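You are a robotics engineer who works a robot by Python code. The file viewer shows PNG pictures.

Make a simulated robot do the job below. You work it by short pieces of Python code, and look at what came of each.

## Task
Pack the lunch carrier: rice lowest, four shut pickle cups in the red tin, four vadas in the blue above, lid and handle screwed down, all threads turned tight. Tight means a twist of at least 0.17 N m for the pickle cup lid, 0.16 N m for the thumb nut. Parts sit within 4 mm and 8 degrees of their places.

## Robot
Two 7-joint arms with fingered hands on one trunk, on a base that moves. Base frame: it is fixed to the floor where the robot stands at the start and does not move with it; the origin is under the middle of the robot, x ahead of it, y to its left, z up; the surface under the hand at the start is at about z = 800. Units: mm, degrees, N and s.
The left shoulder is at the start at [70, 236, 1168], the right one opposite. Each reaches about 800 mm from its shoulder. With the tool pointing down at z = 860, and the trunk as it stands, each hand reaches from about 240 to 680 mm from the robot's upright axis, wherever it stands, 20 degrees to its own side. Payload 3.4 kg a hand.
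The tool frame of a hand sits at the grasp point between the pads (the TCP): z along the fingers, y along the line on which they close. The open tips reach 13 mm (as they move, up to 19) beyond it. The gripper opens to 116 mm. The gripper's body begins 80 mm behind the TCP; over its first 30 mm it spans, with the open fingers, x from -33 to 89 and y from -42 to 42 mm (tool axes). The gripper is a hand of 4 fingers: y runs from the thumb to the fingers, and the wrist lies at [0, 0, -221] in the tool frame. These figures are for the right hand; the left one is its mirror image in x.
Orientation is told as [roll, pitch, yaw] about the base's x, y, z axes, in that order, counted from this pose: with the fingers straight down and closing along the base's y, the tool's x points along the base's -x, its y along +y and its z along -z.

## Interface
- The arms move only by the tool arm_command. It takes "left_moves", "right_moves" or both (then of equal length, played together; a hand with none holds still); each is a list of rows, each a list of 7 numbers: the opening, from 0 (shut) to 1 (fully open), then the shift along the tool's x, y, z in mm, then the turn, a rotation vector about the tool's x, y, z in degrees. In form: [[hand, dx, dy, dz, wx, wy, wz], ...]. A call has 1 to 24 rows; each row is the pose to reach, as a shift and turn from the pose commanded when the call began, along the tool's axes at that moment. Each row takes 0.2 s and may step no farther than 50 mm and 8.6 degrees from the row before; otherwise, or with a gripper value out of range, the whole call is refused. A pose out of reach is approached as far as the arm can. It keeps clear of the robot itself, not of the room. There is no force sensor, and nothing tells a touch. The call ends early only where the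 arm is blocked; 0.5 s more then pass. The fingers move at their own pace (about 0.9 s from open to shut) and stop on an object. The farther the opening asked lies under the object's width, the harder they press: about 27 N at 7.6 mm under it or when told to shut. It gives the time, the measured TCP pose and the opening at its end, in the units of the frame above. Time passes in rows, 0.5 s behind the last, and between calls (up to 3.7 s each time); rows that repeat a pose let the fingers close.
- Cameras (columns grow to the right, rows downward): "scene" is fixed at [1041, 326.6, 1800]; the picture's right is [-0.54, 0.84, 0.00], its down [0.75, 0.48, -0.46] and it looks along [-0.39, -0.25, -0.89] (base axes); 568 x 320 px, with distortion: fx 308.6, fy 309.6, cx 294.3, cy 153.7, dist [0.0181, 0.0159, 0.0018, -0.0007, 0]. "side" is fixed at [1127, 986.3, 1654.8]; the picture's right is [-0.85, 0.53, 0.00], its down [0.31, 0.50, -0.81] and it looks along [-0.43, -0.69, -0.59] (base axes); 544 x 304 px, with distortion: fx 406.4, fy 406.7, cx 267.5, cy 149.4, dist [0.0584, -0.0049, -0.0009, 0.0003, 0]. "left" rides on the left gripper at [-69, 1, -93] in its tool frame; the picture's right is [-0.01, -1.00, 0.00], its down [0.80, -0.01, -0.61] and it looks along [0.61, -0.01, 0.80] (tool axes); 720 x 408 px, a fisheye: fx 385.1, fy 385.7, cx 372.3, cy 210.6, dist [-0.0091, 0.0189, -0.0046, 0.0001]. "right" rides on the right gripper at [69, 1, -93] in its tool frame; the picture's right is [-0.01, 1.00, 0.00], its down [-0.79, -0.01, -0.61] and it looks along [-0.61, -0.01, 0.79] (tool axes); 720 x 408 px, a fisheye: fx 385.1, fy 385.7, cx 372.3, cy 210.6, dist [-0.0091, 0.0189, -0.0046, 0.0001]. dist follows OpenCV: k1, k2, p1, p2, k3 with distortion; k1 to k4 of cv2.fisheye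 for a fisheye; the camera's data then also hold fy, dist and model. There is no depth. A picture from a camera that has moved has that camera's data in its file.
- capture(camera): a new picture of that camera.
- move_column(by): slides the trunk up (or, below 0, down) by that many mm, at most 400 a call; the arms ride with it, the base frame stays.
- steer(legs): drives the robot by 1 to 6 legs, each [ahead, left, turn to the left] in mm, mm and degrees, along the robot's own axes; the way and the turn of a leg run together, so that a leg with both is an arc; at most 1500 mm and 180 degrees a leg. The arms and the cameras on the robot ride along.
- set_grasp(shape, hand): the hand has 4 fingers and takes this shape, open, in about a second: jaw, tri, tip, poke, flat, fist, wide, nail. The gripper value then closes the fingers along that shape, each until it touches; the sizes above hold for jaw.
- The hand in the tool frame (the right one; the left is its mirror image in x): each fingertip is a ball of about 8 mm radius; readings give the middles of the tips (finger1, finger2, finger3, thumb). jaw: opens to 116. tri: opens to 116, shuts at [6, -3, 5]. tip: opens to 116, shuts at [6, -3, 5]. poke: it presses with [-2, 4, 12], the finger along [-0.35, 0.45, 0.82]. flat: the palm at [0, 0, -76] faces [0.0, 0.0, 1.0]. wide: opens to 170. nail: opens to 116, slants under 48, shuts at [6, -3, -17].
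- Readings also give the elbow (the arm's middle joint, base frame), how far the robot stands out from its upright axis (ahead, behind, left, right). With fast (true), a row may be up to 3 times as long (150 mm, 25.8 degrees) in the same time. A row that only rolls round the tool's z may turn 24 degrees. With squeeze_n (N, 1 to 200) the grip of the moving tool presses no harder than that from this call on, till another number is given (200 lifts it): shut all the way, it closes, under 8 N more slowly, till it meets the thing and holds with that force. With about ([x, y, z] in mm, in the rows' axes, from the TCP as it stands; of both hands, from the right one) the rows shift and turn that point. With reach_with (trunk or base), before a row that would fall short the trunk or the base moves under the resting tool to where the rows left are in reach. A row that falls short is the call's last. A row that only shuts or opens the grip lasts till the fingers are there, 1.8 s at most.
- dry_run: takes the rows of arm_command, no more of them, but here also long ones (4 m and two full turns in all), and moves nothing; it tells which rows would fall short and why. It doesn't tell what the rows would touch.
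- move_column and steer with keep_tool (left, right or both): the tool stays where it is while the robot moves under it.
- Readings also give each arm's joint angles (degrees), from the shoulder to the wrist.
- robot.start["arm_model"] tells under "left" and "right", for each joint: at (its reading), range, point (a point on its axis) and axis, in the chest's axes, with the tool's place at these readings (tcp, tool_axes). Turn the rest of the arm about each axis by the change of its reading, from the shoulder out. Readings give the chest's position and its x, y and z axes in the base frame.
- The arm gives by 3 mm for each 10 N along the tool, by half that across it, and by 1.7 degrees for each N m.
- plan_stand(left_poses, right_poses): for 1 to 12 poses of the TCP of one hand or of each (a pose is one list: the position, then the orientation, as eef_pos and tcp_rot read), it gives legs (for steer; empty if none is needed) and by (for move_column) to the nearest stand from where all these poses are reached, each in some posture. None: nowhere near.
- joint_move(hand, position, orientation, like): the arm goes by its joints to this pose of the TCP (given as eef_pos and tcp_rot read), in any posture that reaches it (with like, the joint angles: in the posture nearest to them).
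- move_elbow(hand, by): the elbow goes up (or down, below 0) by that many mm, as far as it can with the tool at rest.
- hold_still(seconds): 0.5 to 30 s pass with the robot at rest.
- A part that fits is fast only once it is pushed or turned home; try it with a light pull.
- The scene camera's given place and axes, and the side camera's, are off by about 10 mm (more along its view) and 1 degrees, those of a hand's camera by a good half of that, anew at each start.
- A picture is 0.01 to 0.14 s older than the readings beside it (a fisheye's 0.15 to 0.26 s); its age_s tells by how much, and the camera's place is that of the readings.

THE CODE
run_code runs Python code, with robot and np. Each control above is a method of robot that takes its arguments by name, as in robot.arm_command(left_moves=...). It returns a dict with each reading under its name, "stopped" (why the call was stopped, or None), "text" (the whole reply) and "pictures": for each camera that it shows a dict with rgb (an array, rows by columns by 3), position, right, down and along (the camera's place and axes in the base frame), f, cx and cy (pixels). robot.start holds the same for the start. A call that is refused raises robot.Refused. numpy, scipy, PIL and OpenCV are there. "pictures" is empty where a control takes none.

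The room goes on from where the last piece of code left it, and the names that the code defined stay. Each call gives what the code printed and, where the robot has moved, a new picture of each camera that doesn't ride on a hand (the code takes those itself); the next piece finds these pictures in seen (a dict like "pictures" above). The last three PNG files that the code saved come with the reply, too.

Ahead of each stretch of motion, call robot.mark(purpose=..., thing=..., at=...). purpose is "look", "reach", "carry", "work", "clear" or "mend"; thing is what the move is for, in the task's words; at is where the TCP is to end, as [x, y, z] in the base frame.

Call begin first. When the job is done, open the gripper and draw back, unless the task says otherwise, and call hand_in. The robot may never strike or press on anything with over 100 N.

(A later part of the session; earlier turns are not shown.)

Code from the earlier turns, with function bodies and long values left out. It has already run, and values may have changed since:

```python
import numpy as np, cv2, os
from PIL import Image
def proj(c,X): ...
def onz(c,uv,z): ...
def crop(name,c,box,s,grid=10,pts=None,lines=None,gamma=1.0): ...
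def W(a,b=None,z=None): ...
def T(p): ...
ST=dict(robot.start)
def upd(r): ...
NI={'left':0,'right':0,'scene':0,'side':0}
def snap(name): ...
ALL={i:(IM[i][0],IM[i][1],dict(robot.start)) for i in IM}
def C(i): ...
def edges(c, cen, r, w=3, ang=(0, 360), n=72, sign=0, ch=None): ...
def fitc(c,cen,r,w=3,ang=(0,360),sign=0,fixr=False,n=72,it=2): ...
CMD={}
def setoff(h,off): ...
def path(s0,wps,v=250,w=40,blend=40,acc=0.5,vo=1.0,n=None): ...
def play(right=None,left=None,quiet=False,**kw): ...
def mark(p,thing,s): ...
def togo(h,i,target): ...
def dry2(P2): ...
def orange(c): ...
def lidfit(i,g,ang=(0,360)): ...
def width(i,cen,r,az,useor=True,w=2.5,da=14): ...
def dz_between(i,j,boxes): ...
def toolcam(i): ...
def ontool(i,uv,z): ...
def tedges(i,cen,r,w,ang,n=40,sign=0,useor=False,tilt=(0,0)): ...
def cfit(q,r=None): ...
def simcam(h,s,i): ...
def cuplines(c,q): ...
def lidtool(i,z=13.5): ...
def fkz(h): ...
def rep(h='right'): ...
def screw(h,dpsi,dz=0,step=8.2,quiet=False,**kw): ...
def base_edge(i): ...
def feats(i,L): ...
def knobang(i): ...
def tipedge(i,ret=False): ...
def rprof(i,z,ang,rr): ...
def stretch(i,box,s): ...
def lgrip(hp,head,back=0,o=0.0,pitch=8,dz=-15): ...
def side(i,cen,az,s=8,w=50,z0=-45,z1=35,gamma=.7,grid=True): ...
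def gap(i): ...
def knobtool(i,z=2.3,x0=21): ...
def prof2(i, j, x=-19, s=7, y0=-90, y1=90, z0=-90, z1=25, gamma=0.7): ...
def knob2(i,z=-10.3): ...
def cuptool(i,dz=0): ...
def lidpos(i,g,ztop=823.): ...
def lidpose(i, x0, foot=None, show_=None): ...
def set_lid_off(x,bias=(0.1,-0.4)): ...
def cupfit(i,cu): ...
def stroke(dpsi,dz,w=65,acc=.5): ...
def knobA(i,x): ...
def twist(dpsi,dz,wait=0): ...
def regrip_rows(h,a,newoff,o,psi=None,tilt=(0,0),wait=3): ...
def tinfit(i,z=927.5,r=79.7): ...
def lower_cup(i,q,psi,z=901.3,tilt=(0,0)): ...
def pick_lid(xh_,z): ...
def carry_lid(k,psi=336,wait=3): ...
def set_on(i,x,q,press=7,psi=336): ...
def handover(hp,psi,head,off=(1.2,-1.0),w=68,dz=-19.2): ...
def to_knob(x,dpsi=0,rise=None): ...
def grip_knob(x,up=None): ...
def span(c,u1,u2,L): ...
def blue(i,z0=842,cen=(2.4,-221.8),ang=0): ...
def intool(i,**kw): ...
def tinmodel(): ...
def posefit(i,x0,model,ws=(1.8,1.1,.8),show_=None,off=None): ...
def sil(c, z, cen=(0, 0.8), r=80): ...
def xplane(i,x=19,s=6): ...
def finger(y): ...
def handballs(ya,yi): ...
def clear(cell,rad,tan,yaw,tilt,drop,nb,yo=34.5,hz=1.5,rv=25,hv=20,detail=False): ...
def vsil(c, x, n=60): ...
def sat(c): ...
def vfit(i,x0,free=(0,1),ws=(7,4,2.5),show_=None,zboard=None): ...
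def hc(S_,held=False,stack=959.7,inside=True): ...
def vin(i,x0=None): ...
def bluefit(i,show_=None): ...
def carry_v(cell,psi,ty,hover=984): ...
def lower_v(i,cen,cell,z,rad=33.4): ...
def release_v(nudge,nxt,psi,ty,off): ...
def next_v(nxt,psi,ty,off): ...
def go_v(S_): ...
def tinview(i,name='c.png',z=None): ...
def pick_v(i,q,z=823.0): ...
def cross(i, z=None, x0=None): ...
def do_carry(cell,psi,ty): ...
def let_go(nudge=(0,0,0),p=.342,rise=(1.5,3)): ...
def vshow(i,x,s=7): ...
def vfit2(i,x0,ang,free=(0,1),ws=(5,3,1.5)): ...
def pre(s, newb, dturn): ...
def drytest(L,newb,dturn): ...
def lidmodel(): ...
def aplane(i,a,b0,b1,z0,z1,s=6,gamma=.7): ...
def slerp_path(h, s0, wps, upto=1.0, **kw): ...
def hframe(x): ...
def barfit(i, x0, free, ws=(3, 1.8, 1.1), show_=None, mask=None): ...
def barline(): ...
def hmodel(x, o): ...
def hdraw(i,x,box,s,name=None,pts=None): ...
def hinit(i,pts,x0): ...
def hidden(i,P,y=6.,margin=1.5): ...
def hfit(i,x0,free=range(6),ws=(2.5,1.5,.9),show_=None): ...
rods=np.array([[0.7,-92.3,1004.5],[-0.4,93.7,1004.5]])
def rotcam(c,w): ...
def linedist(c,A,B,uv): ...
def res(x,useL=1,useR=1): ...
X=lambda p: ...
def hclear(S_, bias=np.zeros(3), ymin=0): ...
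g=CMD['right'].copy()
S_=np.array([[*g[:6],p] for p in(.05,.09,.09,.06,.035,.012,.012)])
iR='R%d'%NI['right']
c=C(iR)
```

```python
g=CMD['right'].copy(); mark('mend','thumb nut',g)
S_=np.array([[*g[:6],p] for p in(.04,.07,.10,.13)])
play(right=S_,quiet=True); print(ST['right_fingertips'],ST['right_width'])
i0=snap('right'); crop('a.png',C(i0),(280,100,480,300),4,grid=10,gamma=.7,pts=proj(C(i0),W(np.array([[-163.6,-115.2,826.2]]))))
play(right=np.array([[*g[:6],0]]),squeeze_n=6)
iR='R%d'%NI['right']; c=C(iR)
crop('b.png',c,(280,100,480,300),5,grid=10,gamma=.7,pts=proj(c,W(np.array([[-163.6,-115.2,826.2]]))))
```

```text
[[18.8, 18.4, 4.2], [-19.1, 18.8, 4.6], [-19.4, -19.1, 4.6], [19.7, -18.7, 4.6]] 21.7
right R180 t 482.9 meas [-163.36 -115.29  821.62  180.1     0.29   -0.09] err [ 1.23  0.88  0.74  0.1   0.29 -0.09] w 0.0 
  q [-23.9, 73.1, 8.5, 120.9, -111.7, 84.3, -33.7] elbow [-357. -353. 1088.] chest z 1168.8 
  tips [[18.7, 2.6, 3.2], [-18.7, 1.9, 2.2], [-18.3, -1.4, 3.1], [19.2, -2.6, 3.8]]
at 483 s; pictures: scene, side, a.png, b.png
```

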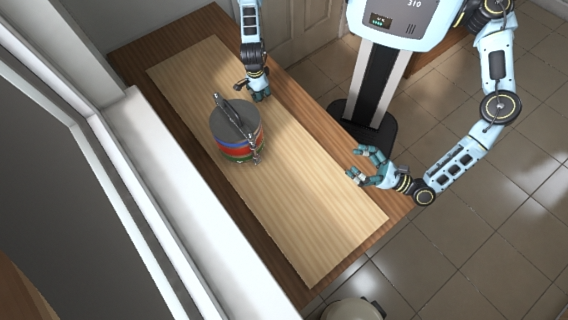

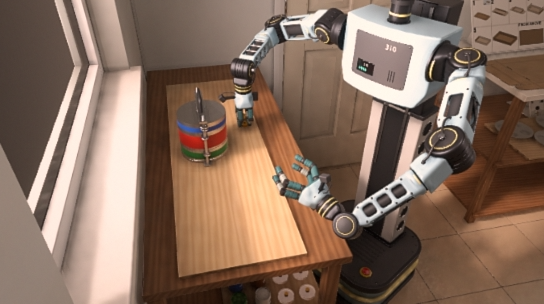

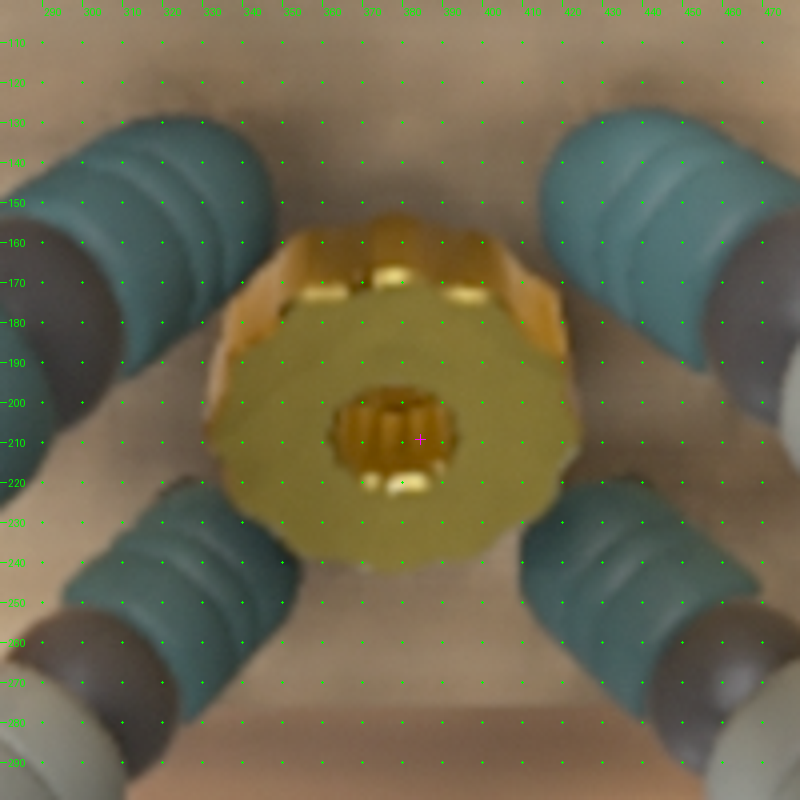

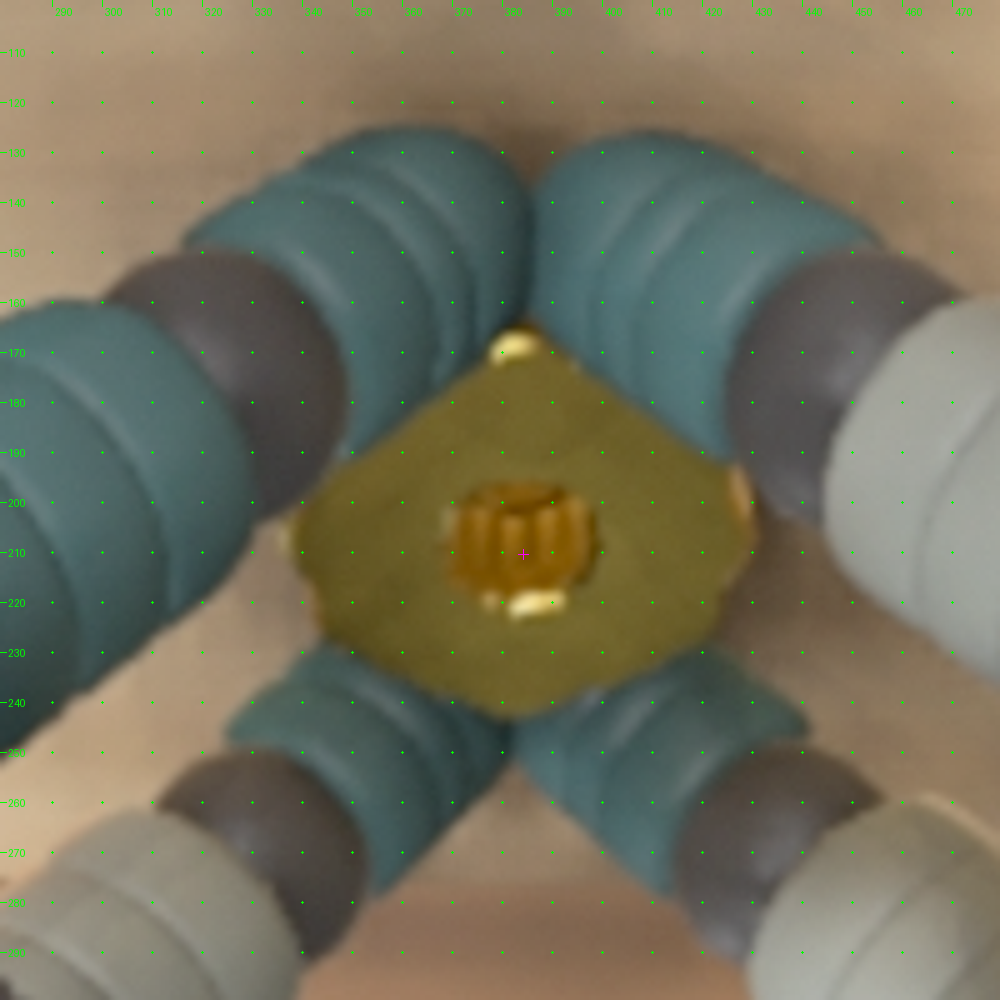

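```python
iR=snap('right'); c=C(iR); print(ST['right_fingertips'],ST['clock'],ALL[iR][1].get('age_s'),ALL['R180'][1].get('age_s'))
r=robot.capture(camera='right'); print(r['text'][:1500])
crop('b.png',c,(280,100,480,300),5,grid=10,gamma=.7,pts=proj(c,W(np.array([[-163.6,-115.2,826.2]]))))
```

```text
[[18.7, 2.6, 3.2], [-18.7, 1.9, 2.2], [-18.3, -1.4, 3.1], [19.2, -2.6, 3.8]] 482.9 0.168 0.168
taken
at 483 s; pictures: b.png
```

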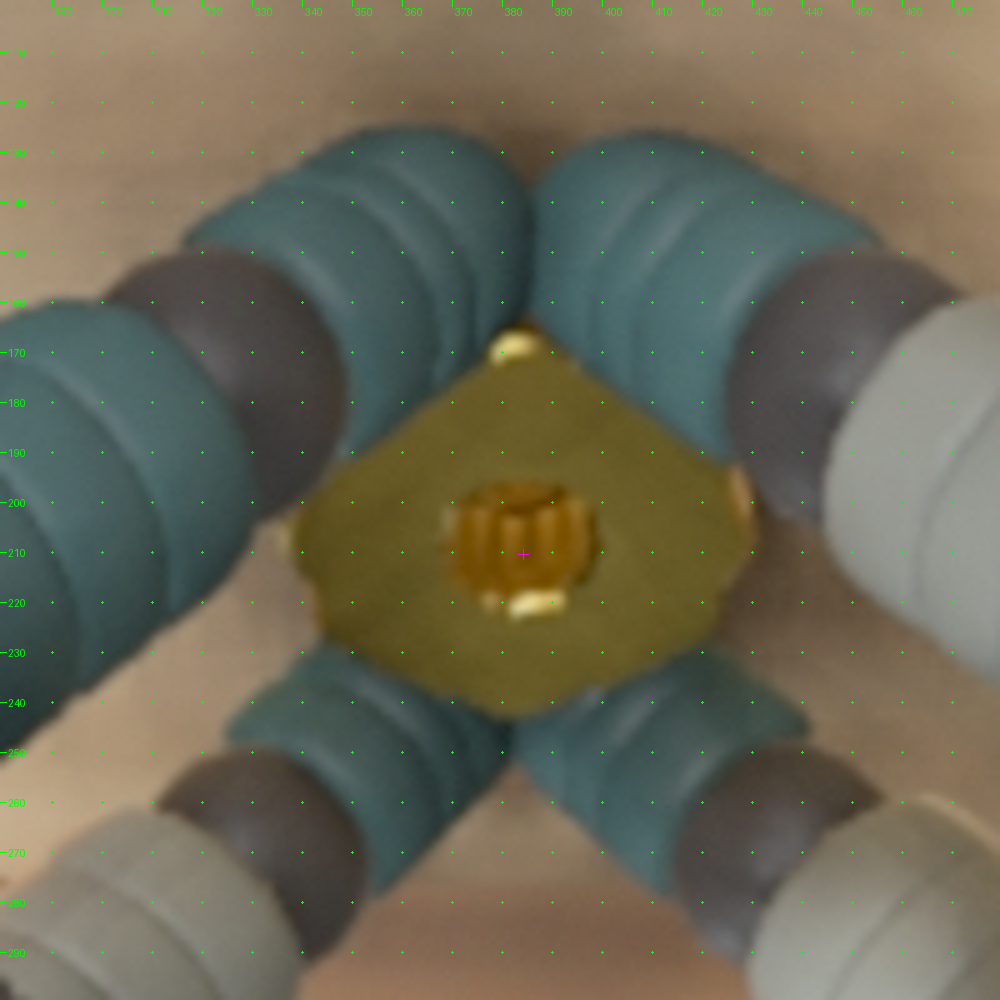

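```python
r=upd(robot.hold_still(seconds=.5)); print(r['text'])
iR=snap('right'); c=C(iR); print(ST['right_fingertips'],ST['clock'],ALL[iR][1].get('age_s'))
crop('b.png',c,(280,100,480,300),5,grid=10,gamma=.7,pts=proj(c,W(np.array([[-163.6,-115.2,826.2]]))))
```

```text
clock: 483.4
left_eef_pos: [608.7, 272.0, 953.3]
left_tcp_rot: [179.8, -75.1, 101.5]
left_width: 58.4
left_shape: jaw
left_fingertips: [[-19.1, 38.6, 5.3], [18.9, 37.0, 4.7], [18.6, -38.1, 3.7], [-18.5, -37.1, 5.0]]
left_joint angles: [70.6, 28.9, -113.1, 56.6, -145.7, -75.7, -44.7]
left_elbow: [324.3, 538.6, 1076.7]
right_eef_pos: [502.0, -171.7, 826.6]
right_tcp_rot: [-0.2, -0.1, 161.5]
right_width: 0.0
right_shape: wide
right_fingertips: [[18.5, 2.3, 3.5], [-18.7, 1.9, 2.2], [-18.8, -2.7, 3.3], [18.5, -2.9, 3.8]]
right_joint angles: [-24.0, 73.0, 8.5, 120.9, -111.6, 84.3, -33.7]
right_elbow: [244.6, -336.0, 1088.5]
trunk travel left (down, up): [-678.0, 262.0]
robot x, y, heading: [91.1, 141.4, 10.9]
stands out: [601.0, 263.0, 416.0, 572.0]
chest position: [91.1, 142.3, 1168.8]
chest axes: [[0.9826, 0.1855, -0.0024], [-0.1855, 0.9826, 0.0009], [0.0025, -0.0004, 1.0]]
[[18.5, 2.3, 3.5], [-18.7, 1.9, 2.2], [-18.8, -2.7, 3.3], [18.5, -2.9, 3.8]] 483.4 0.177
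at 483 s; pictures: scene, side, b.png
```

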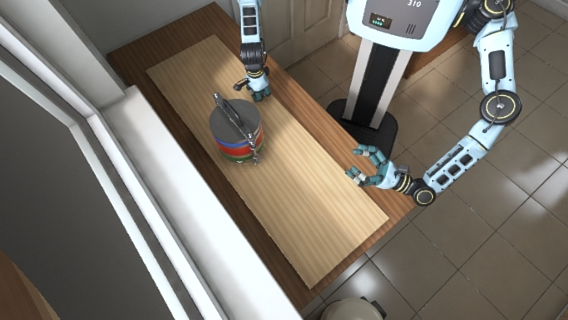

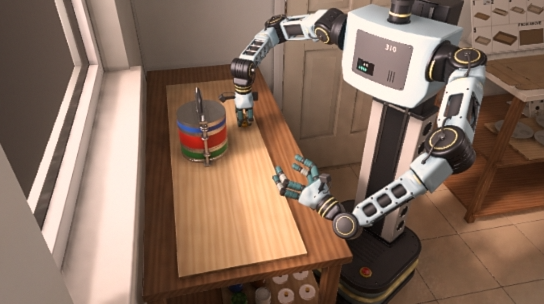

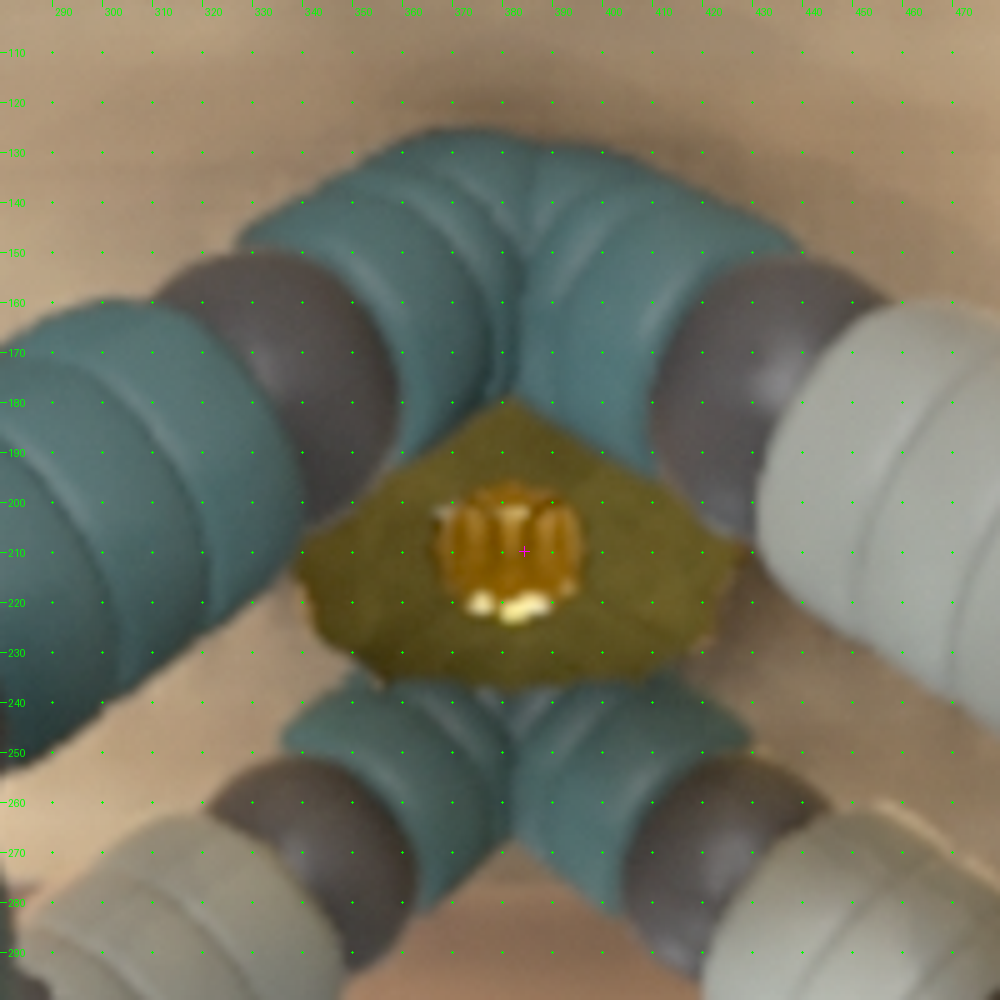

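```python
g=CMD['right'].copy(); g[2]+=22; mark('carry','thumb nut',g)
play(right=path(CMD['right'],[g],v=40,acc=.5))
iR='R%d'%NI['right']; c=C(iR)
crop('b.png',c,(280,100,480,300),5,grid=10,gamma=.7)
```

```text
right R183 t 485.0 meas [-162.59 -114.84  843.84  180.1     0.24   -0.03] err [ 2.    1.33  0.96  0.1   0.24 -0.03] w 0.0 
  q [-25.5, 73.0, 13.9, 122.6, -109.6, 87.7, -33.7] elbow [-362. -353. 1093.] chest z 1168.8 
  tips [[18.5, 2.3, 3.5], [-18.9, 3.4, 3.3], [-18.8, -2.7, 3.3], [19.7, -3.4, 3.7]]
at 485 s; pictures: scene, side, b.png
```

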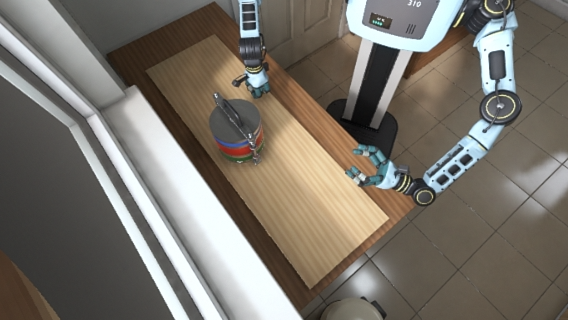

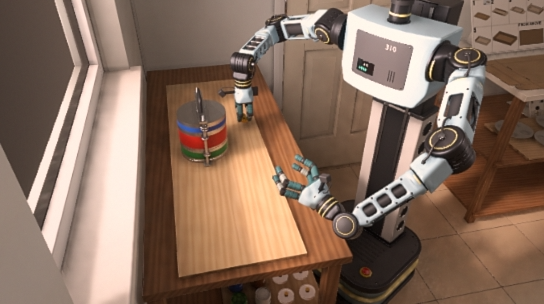

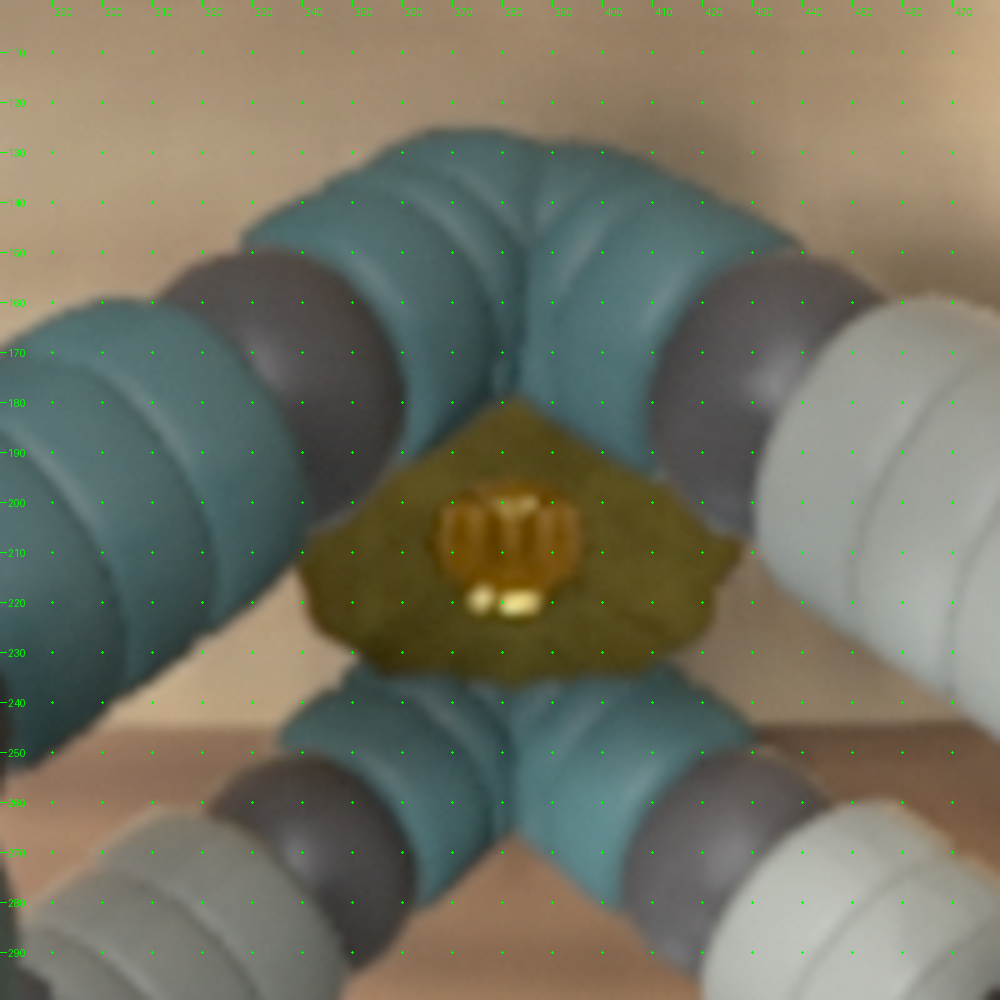

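```python
for z in(0,.5,1,1.5): print(z,ontool('R183',[381.5,208.3],z).round(2))
hv=[-3.6,-116.9,1020.5,280,0,0,0]
S_=path(CMD['right'],[[-150,-118,1035,235],hv],v=130,w=38,blend=90,acc=.7); print(len(S_)); print(S_.round(0)[:,:4].tolist())
hc(S_,stack=965,inside=False); hclear(S_)
if dry2(dict(right=S_)):
    mark('carry','thumb nut',[.7,-92.3,1005]); play(right=S_); rep()
    iR='R%d'%NI['right']; c=C(iR); iL=snap('left')
    crop('a.png',c,(260,0,500,280),4.5,grid=10,gamma=.8,pts=proj(c,W(rods[:1])))
    crop('b.png',C(iL),(340,0,440,90),10,grid=10)
```

```text
0 [[ 0.69 -0.97  0.  ]]
0.5 [[ 0.31 -0.96  0.5 ]]
1 [[-0.06 -0.94  1.  ]]
1.5 [[-0.44 -0.92  1.5 ]]
17
[[-164.0, -116.0, 846.0, 181.0], [-163.0, -116.0, 857.0, 184.0], [-162.0, -116.0, 875.0, 189.0], [-160.0, -117.0, 900.0, 196.0], [-158.0, -117.0, 925.0, 204.0], [-156.0, -117.0, 951.0, 211.0], [-152.0, -117.0, 974.0, 218.0], [-145.0, -118.0, 994.0, 226.0], [-135.0, -118.0, 1009.0, 233.0], [-121.0, -118.0, 1020.0, 241.0], [-103.0, -118.0, 1027.0, 248.0], [-82.0, -117.0, 1028.0, 256.0], [-58.0, -117.0, 1026.0, 263.0], [-34.0, -117.0, 1024.0, 271.0], [-17.0, -117.0, 1022.0, 276.0], [-7.0, -117.0, 1021.0, 279.0], [-4.0, -117.0, 1020.0, 280.0]]
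{'rod': (5.1, [-7.0, -117.0, 1021.0]), 'wall': (36.9, [-162.0, -116.0, 875.0]), 'eye': (47.7, [-4.0, -117.0, 1020.0]), 'board': (24.7, [-164.0, -116.0, 846.0])}
{'bar': (42.6, [-4.0, -117.0, 1020.0, 280.0]), 'plate': (22.5, [-4.0, -117.0, 1020.0, 280.0])}
dry every row is in reach
right R184 t 488.8 meas [  -3.55 -117.35 1021.96  280.21    0.07   -0.3 ] err [ 0.05 -0.45  1.46  0.21  0.07 -0.3 ] w 0.0 
  q [-39.1, 118.6, 32.9, 80.0, -67.0, 84.6, -154.9] elbow [-271. -270. 1267.] chest z 1169.9 
  tips [[19.5, 2.0, 4.5], [-18.9, 3.4, 3.3], [-18.8, -2.7, 3.3], [19.7, -3.4, 3.7]]
  cmd [  -3.6 -116.9 1020.5  280.     0.     0.     0. ] read [  -2.76 -117.21 1021.4   280.1     0.     -0.1 ] fk [  -5.7 -118.3 1023.5] [340.0, -20.0]
at 489 s; pictures: scene, side, a.png, b.png
```

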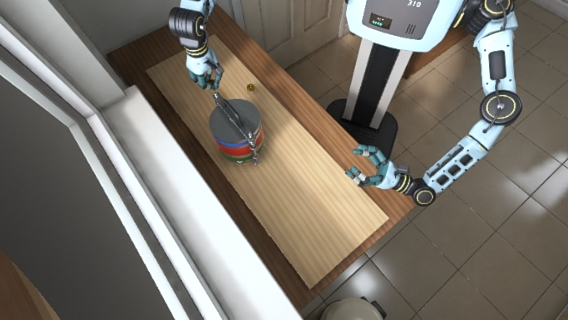

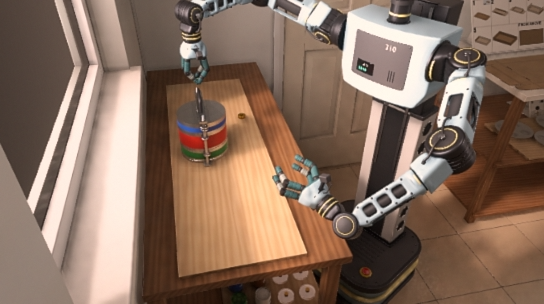

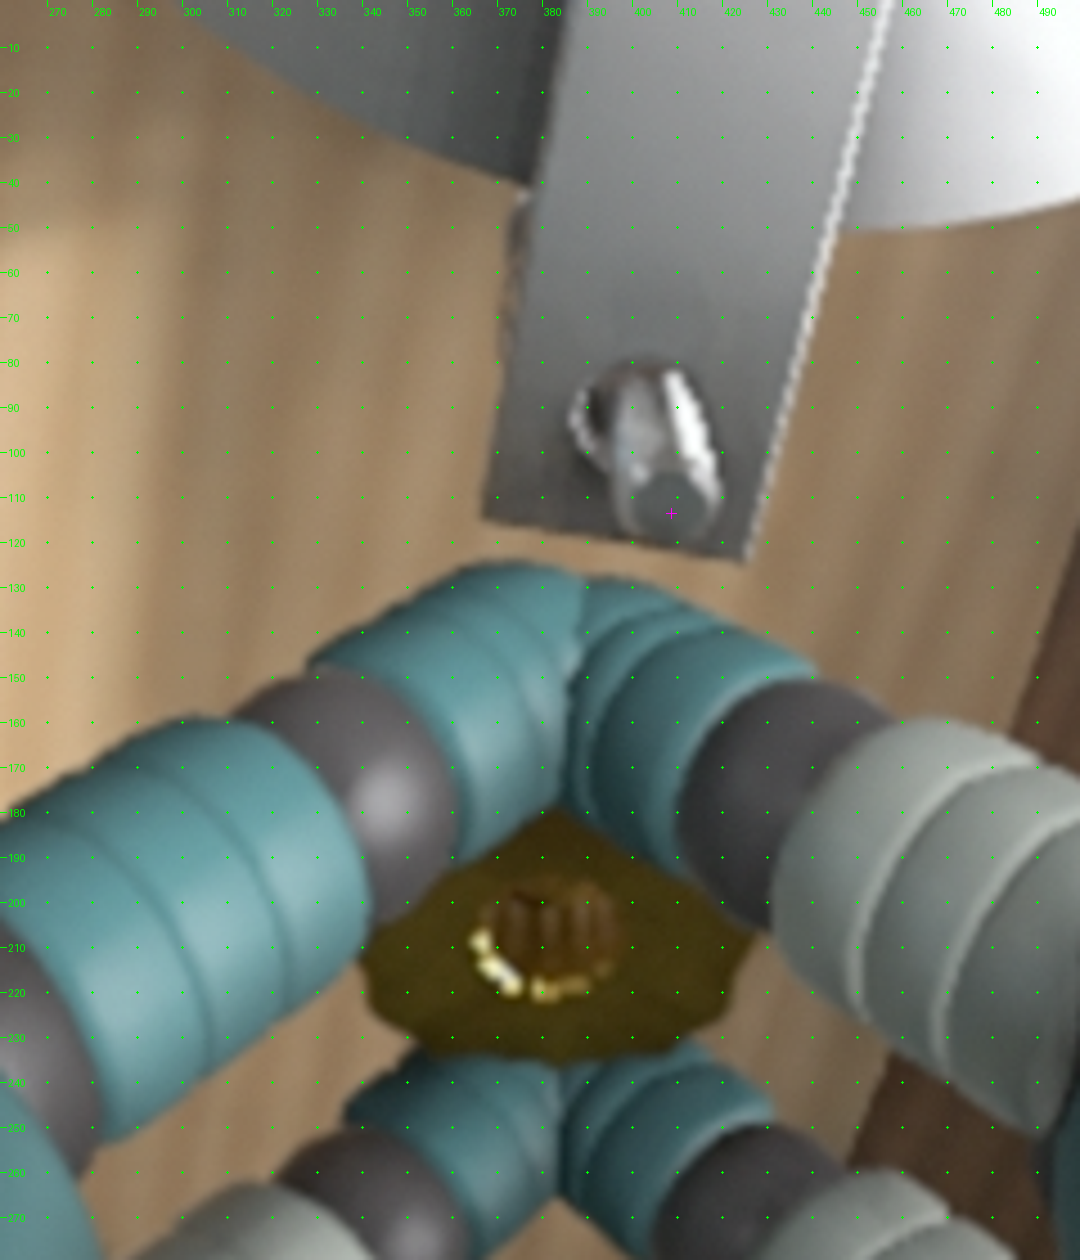

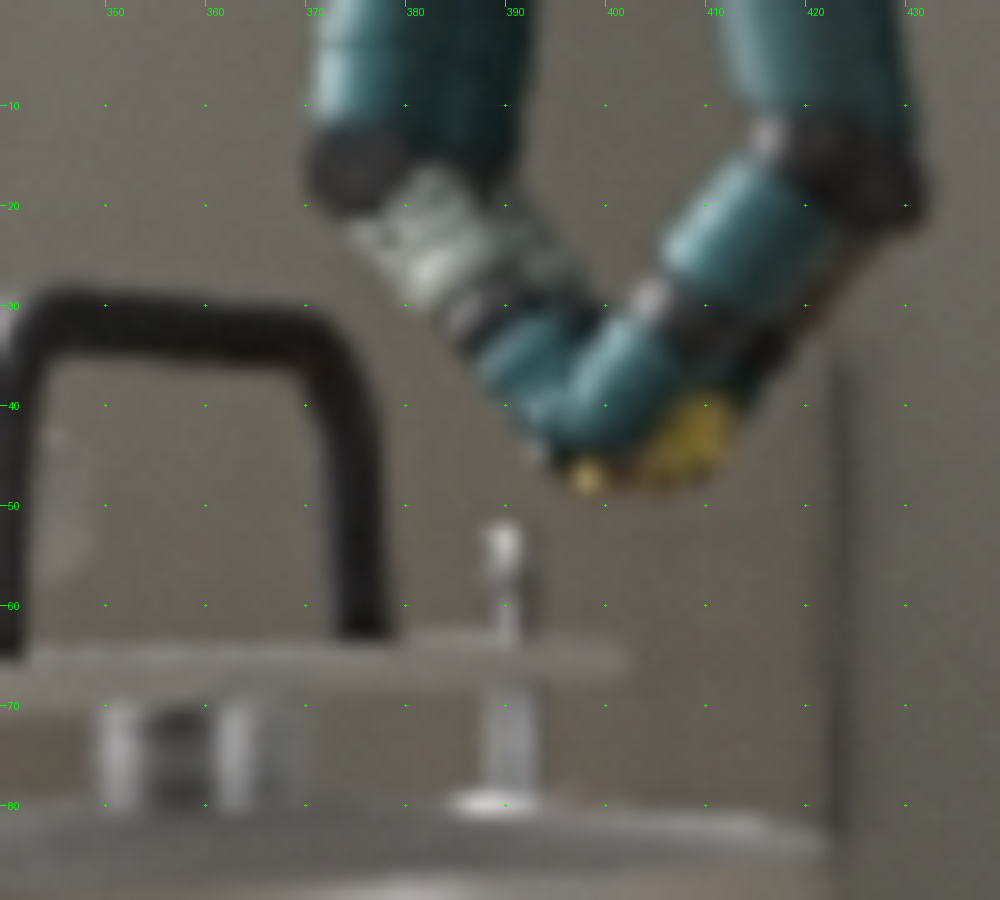

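```python
i='R184'; print(fitc(C(i),[.7,-92,1004.7],2.7,w=1.2))
print(ontool(i,[408.5,112.3],21.9).round(2), T(onz(C(i),np.array([[408.5,112.3]]),1004.7)).round(2), ontool(i,[381.3,207.3],1.4).round(2))
setoff('right',[0,-.95,4.7])
rt=T(onz(C(i),np.array([[408.5,112.3]]),1004.7))[0]
g=togo('right',i,[rt[0],rt[1],1019.5,280,0,0,0]); g[3:6]=[280,0,0]; print(g,CMD['right'])
S_=path(CMD['right'],[[g[0]-1,g[1]-3,CMD['right'][2]],g],v=45,acc=.5,blend=10); mark('carry','thumb nut',[.7,-92.3,1005]); play(right=S_); rep()
iR='R%d'%NI['right']; c=C(iR); iL=snap('left'); iD=snap('side')
crop('a.png',c,(260,0,500,280),4,grid=10,gamma=.8,pts=proj(c,W(rods[:1])))
crop('b.png',C(iL),(360,20,420,80),16,grid=5,gamma=.7)
```

```text
(array([   0.26,  -92.33, 1004.7 ]), np.float64(3.34), 0.17, 61)
[[24.52  8.51 21.9 ]] [[   0.46  -91.77 1004.7 ]] [[ 0.04 -1.    1.4 ]]
[   0.41  -91.32 1018.04  280.      0.      0.      0.  ] [  -4.54 -117.06 1020.5   280.      0.      0.      0.  ]
right R185 t 490.3 meas [   0.31  -91.44 1020.06  280.15   -0.01   -0.3 ] err [-0.1  -0.12  2.02  0.15 -0.01 -0.3 ] w 0.0 
  q [-42.7, 123.0, 34.4, 78.2, -64.3, 82.7, -153.4] elbow [-259. -249. 1272.] chest z 1169.9 
  tips [[19.5, 2.0, 4.5], [-18.9, 3.4, 3.3], [-18.8, -2.7, 3.3], [19.7, -3.4, 3.7]]
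  cmd [   0.41  -91.32 1018.04  280.      0.      0.      0.  ] read [   0.51  -90.96 1018.2   280.     -0.1    -0.2 ] fk [  -2.   -92.2 1021.3] [340.0, -20.0]
at 490 s; pictures: scene, side, a.png, b.png
```

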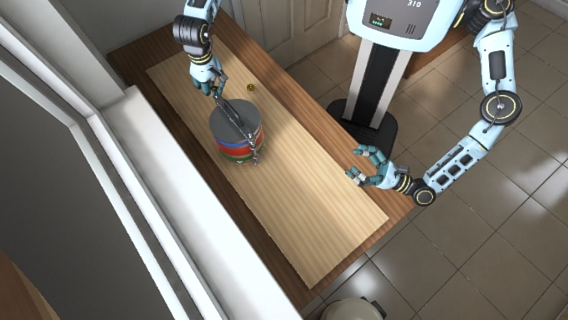

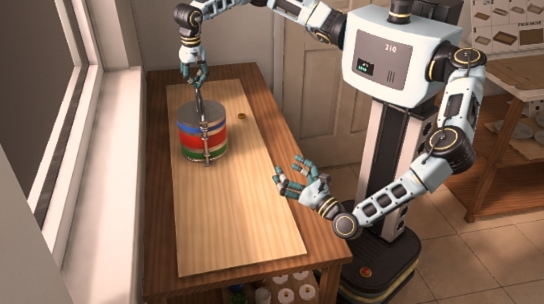

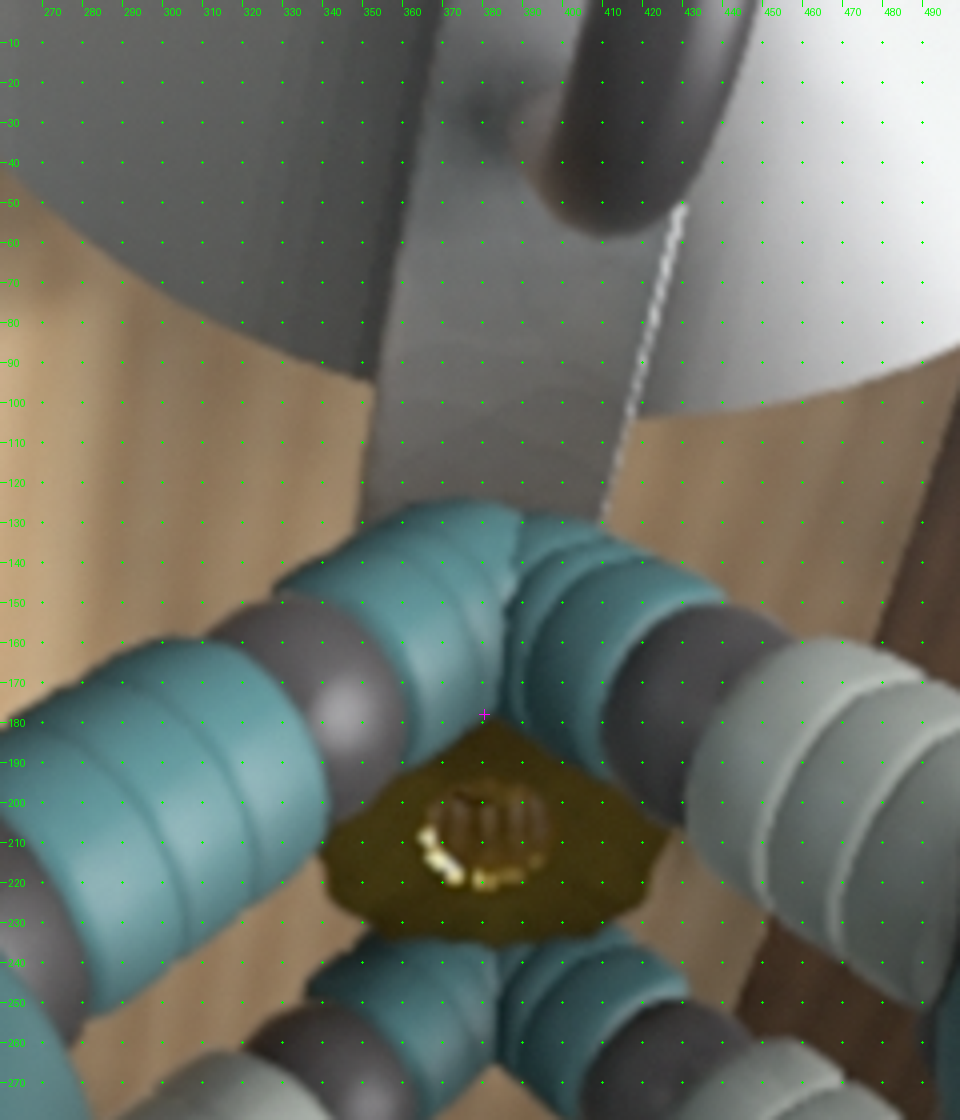

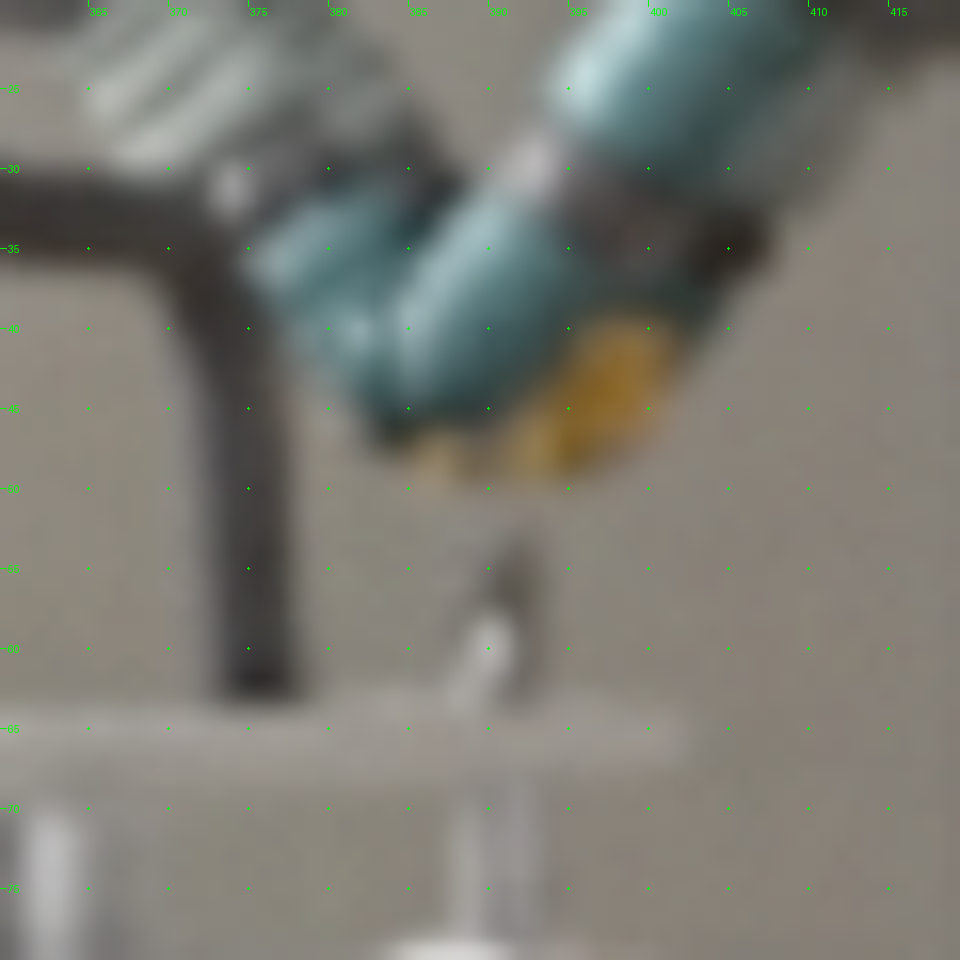

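```python
def rimb(i,ang):
    c=C(i); uv,gg=edges(c,np.array([-.2,.9,964.5]),80.,3,ang,20,0); q=T(onz(c,uv,964.5))[:,:2]; return np.median(np.linalg.norm(q-[-.2,.9],axis=1)).round(2)
for i in('R184','R185'): print(i,rimb(i,(245,257)),rimb(i,(284,298)),T(C(i)['position']).round(2))
```

```text
R184 80.5 79.2 [ -21.05  -43.46 1124.64]
R185 79.9 78.7 [ -16.32  -17.38 1122.73]
at 490 s; pictures: none, as the robot has not moved
```

```python
def look2(box=(360,20,420,80),s=14):
    iR='R%d'%NI['right']; iL=snap('left'); print(iR,iL)
    crop('a.png',C(iR),(290,110,480,290),5,grid=10,gamma=.65)
    crop('b.png',C(iL),box,s,grid=5,gamma=.75)
g=CMD['right'].copy(); g[2]-=10; play(right=path(CMD['right'],[g],v=16,acc=.4)); rep(); look2()
```

```text
right R186 t 491.6 meas [   0.47  -91.75 1013.76  280.12   -0.18   -0.31] err [ 0.06 -0.43  5.72  0.12 -0.18 -0.31] w 0.0 
  q [-43.4, 122.9, 34.2, 78.3, -64.5, 81.7, -153.3] elbow [-261. -251. 1274.] chest z 1170.0 
  tips [[19.5, 2.0, 4.5], [-18.9, 3.4, 3.3], [-19.3, -2.8, 2.8], [20.4, -3.1, 2.8]]
  cmd [   0.41  -91.32 1008.04  280.      0.      0.      0.  ] read [  -0.37  -89.58 1014.    280.1    -0.2    -0.3 ] fk [  -2.6  -92.9 1015.6] [340.0, -20.0]
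R186 L84
at 492 s; pictures: scene, side, a.png, b.png
```

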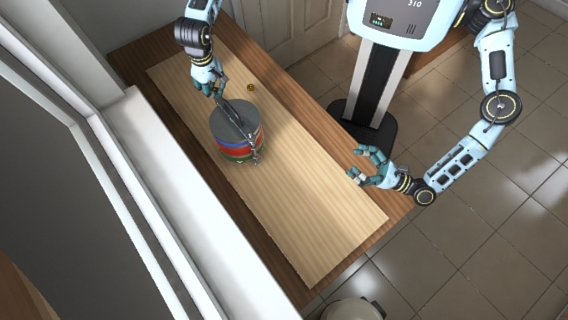

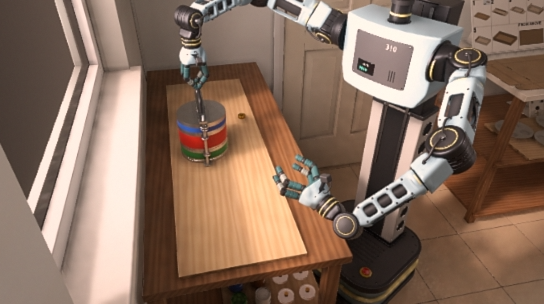

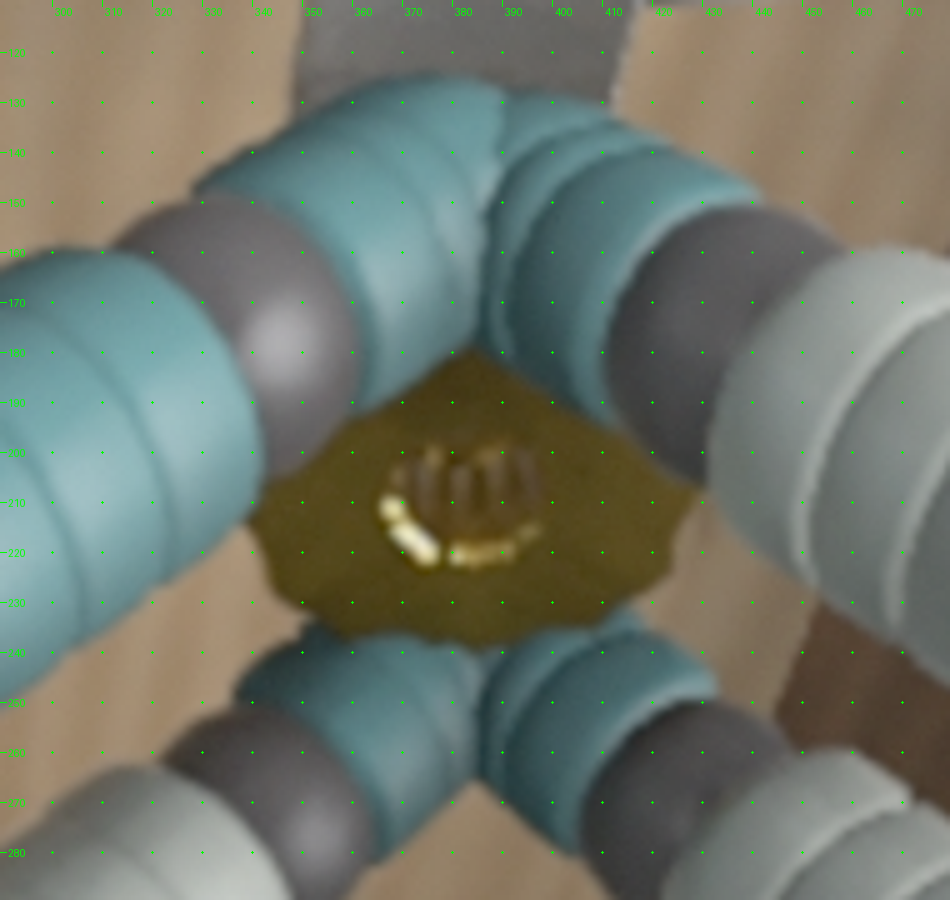

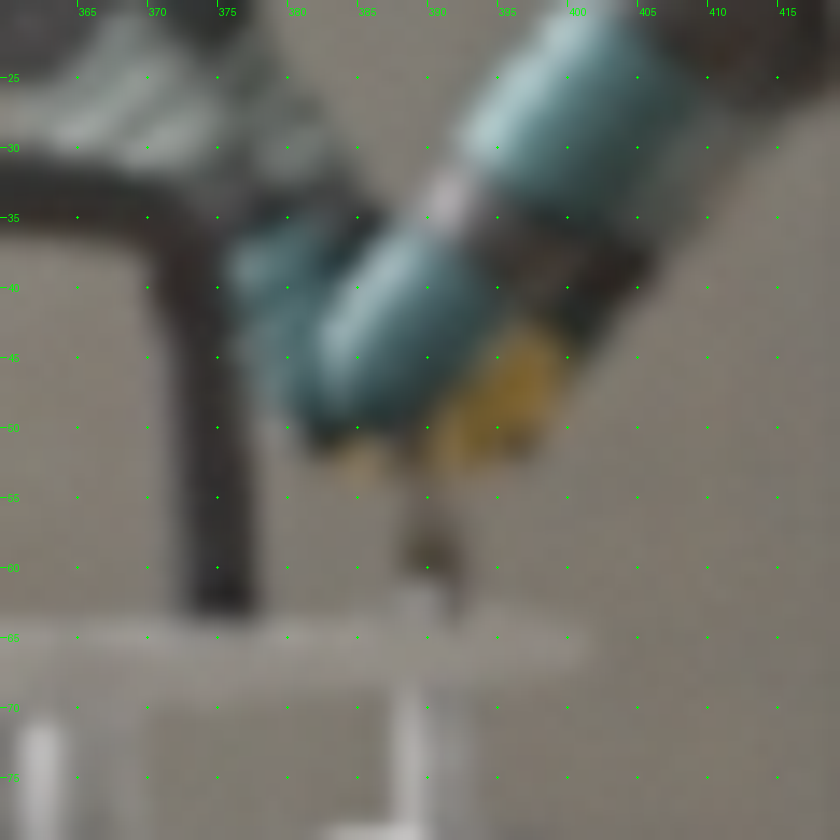

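```python
ims=[crop(None,C(i),(372,35,410,85),16,grid=5,gamma=.75) for i in('L83','L84')]
o=Image.new('RGB',(ims[0].width*2+10,ims[0].height)); o.paste(ims[0],(0,0)); o.paste(ims[1],(ims[0].width+10,0)); o.save('a.png')
import cv2
def shift(i,j,box):
    A=np.float32(C(i)['rgb'][box[1]:box[3],box[0]:box[2]].mean(2)); B=np.float32(C(j)['rgb'][box[1]:box[3],box[0]:box[2]].mean(2))
    w=np.eye(2,3,dtype=np.float32); cc,w=cv2.findTransformECC(A,B,w,cv2.MOTION_TRANSLATION,(3,100,1e-5),None,1); return w[:,2].round(2),round(cc,3)
for nm,b in(('window',(230,0,300,40)),('door',(600,30,700,120)),('tin',(295,95,430,180)),('rod2',(295,45,345,100)),('foot',(300,195,345,225))): print(nm,shift('L83','L84',b))
for i in('R184','R185','R186'): print(i,rimb(i,(245,257)),rimb(i,(284,298)),T(C(i)['position']).round(2))
ims=[crop(None,C(i),(330,170,440,250),6,grid=10,gamma=.5) for i in('R185','R186')]
o=Image.new('RGB',(ims[0].width*2+10,ims[0].height)); o.paste(ims[0],(0,0)); o.paste(ims[1],(ims[0].width+10,0)); o.save('b.png')
iD=snap('side'); ims=[crop(None,C(i),(175,60,225,110),12,grid=10,gamma=.7) for i in('D18',iD)]
o=Image.new('RGB',(ims[0].width*2+10,ims[0].height)); o.paste(ims[0],(0,0)); o.paste(ims[1],(ims[0].width+10,0)); o.save('c.png')
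```

```text
window (array([-0.22,  0.68], dtype=float32), 0.986)
door (array([-0.32, -0.15], dtype=float32), 0.93)
tin (array([-0.39,  0.45], dtype=float32), 0.95)
rod2 (array([-0.37,  0.26], dtype=float32), 0.92)
foot (array([-0.34,  0.23], dtype=float32), 0.955)
R184 80.5 79.2 [ -21.05  -43.46 1124.64]
R185 79.9 78.7 [ -16.32  -17.38 1122.73]
R186 80.9 79.65 [ -16.43  -17.73 1116.42]
at 492 s; pictures: a.png, b.png, c.png
```

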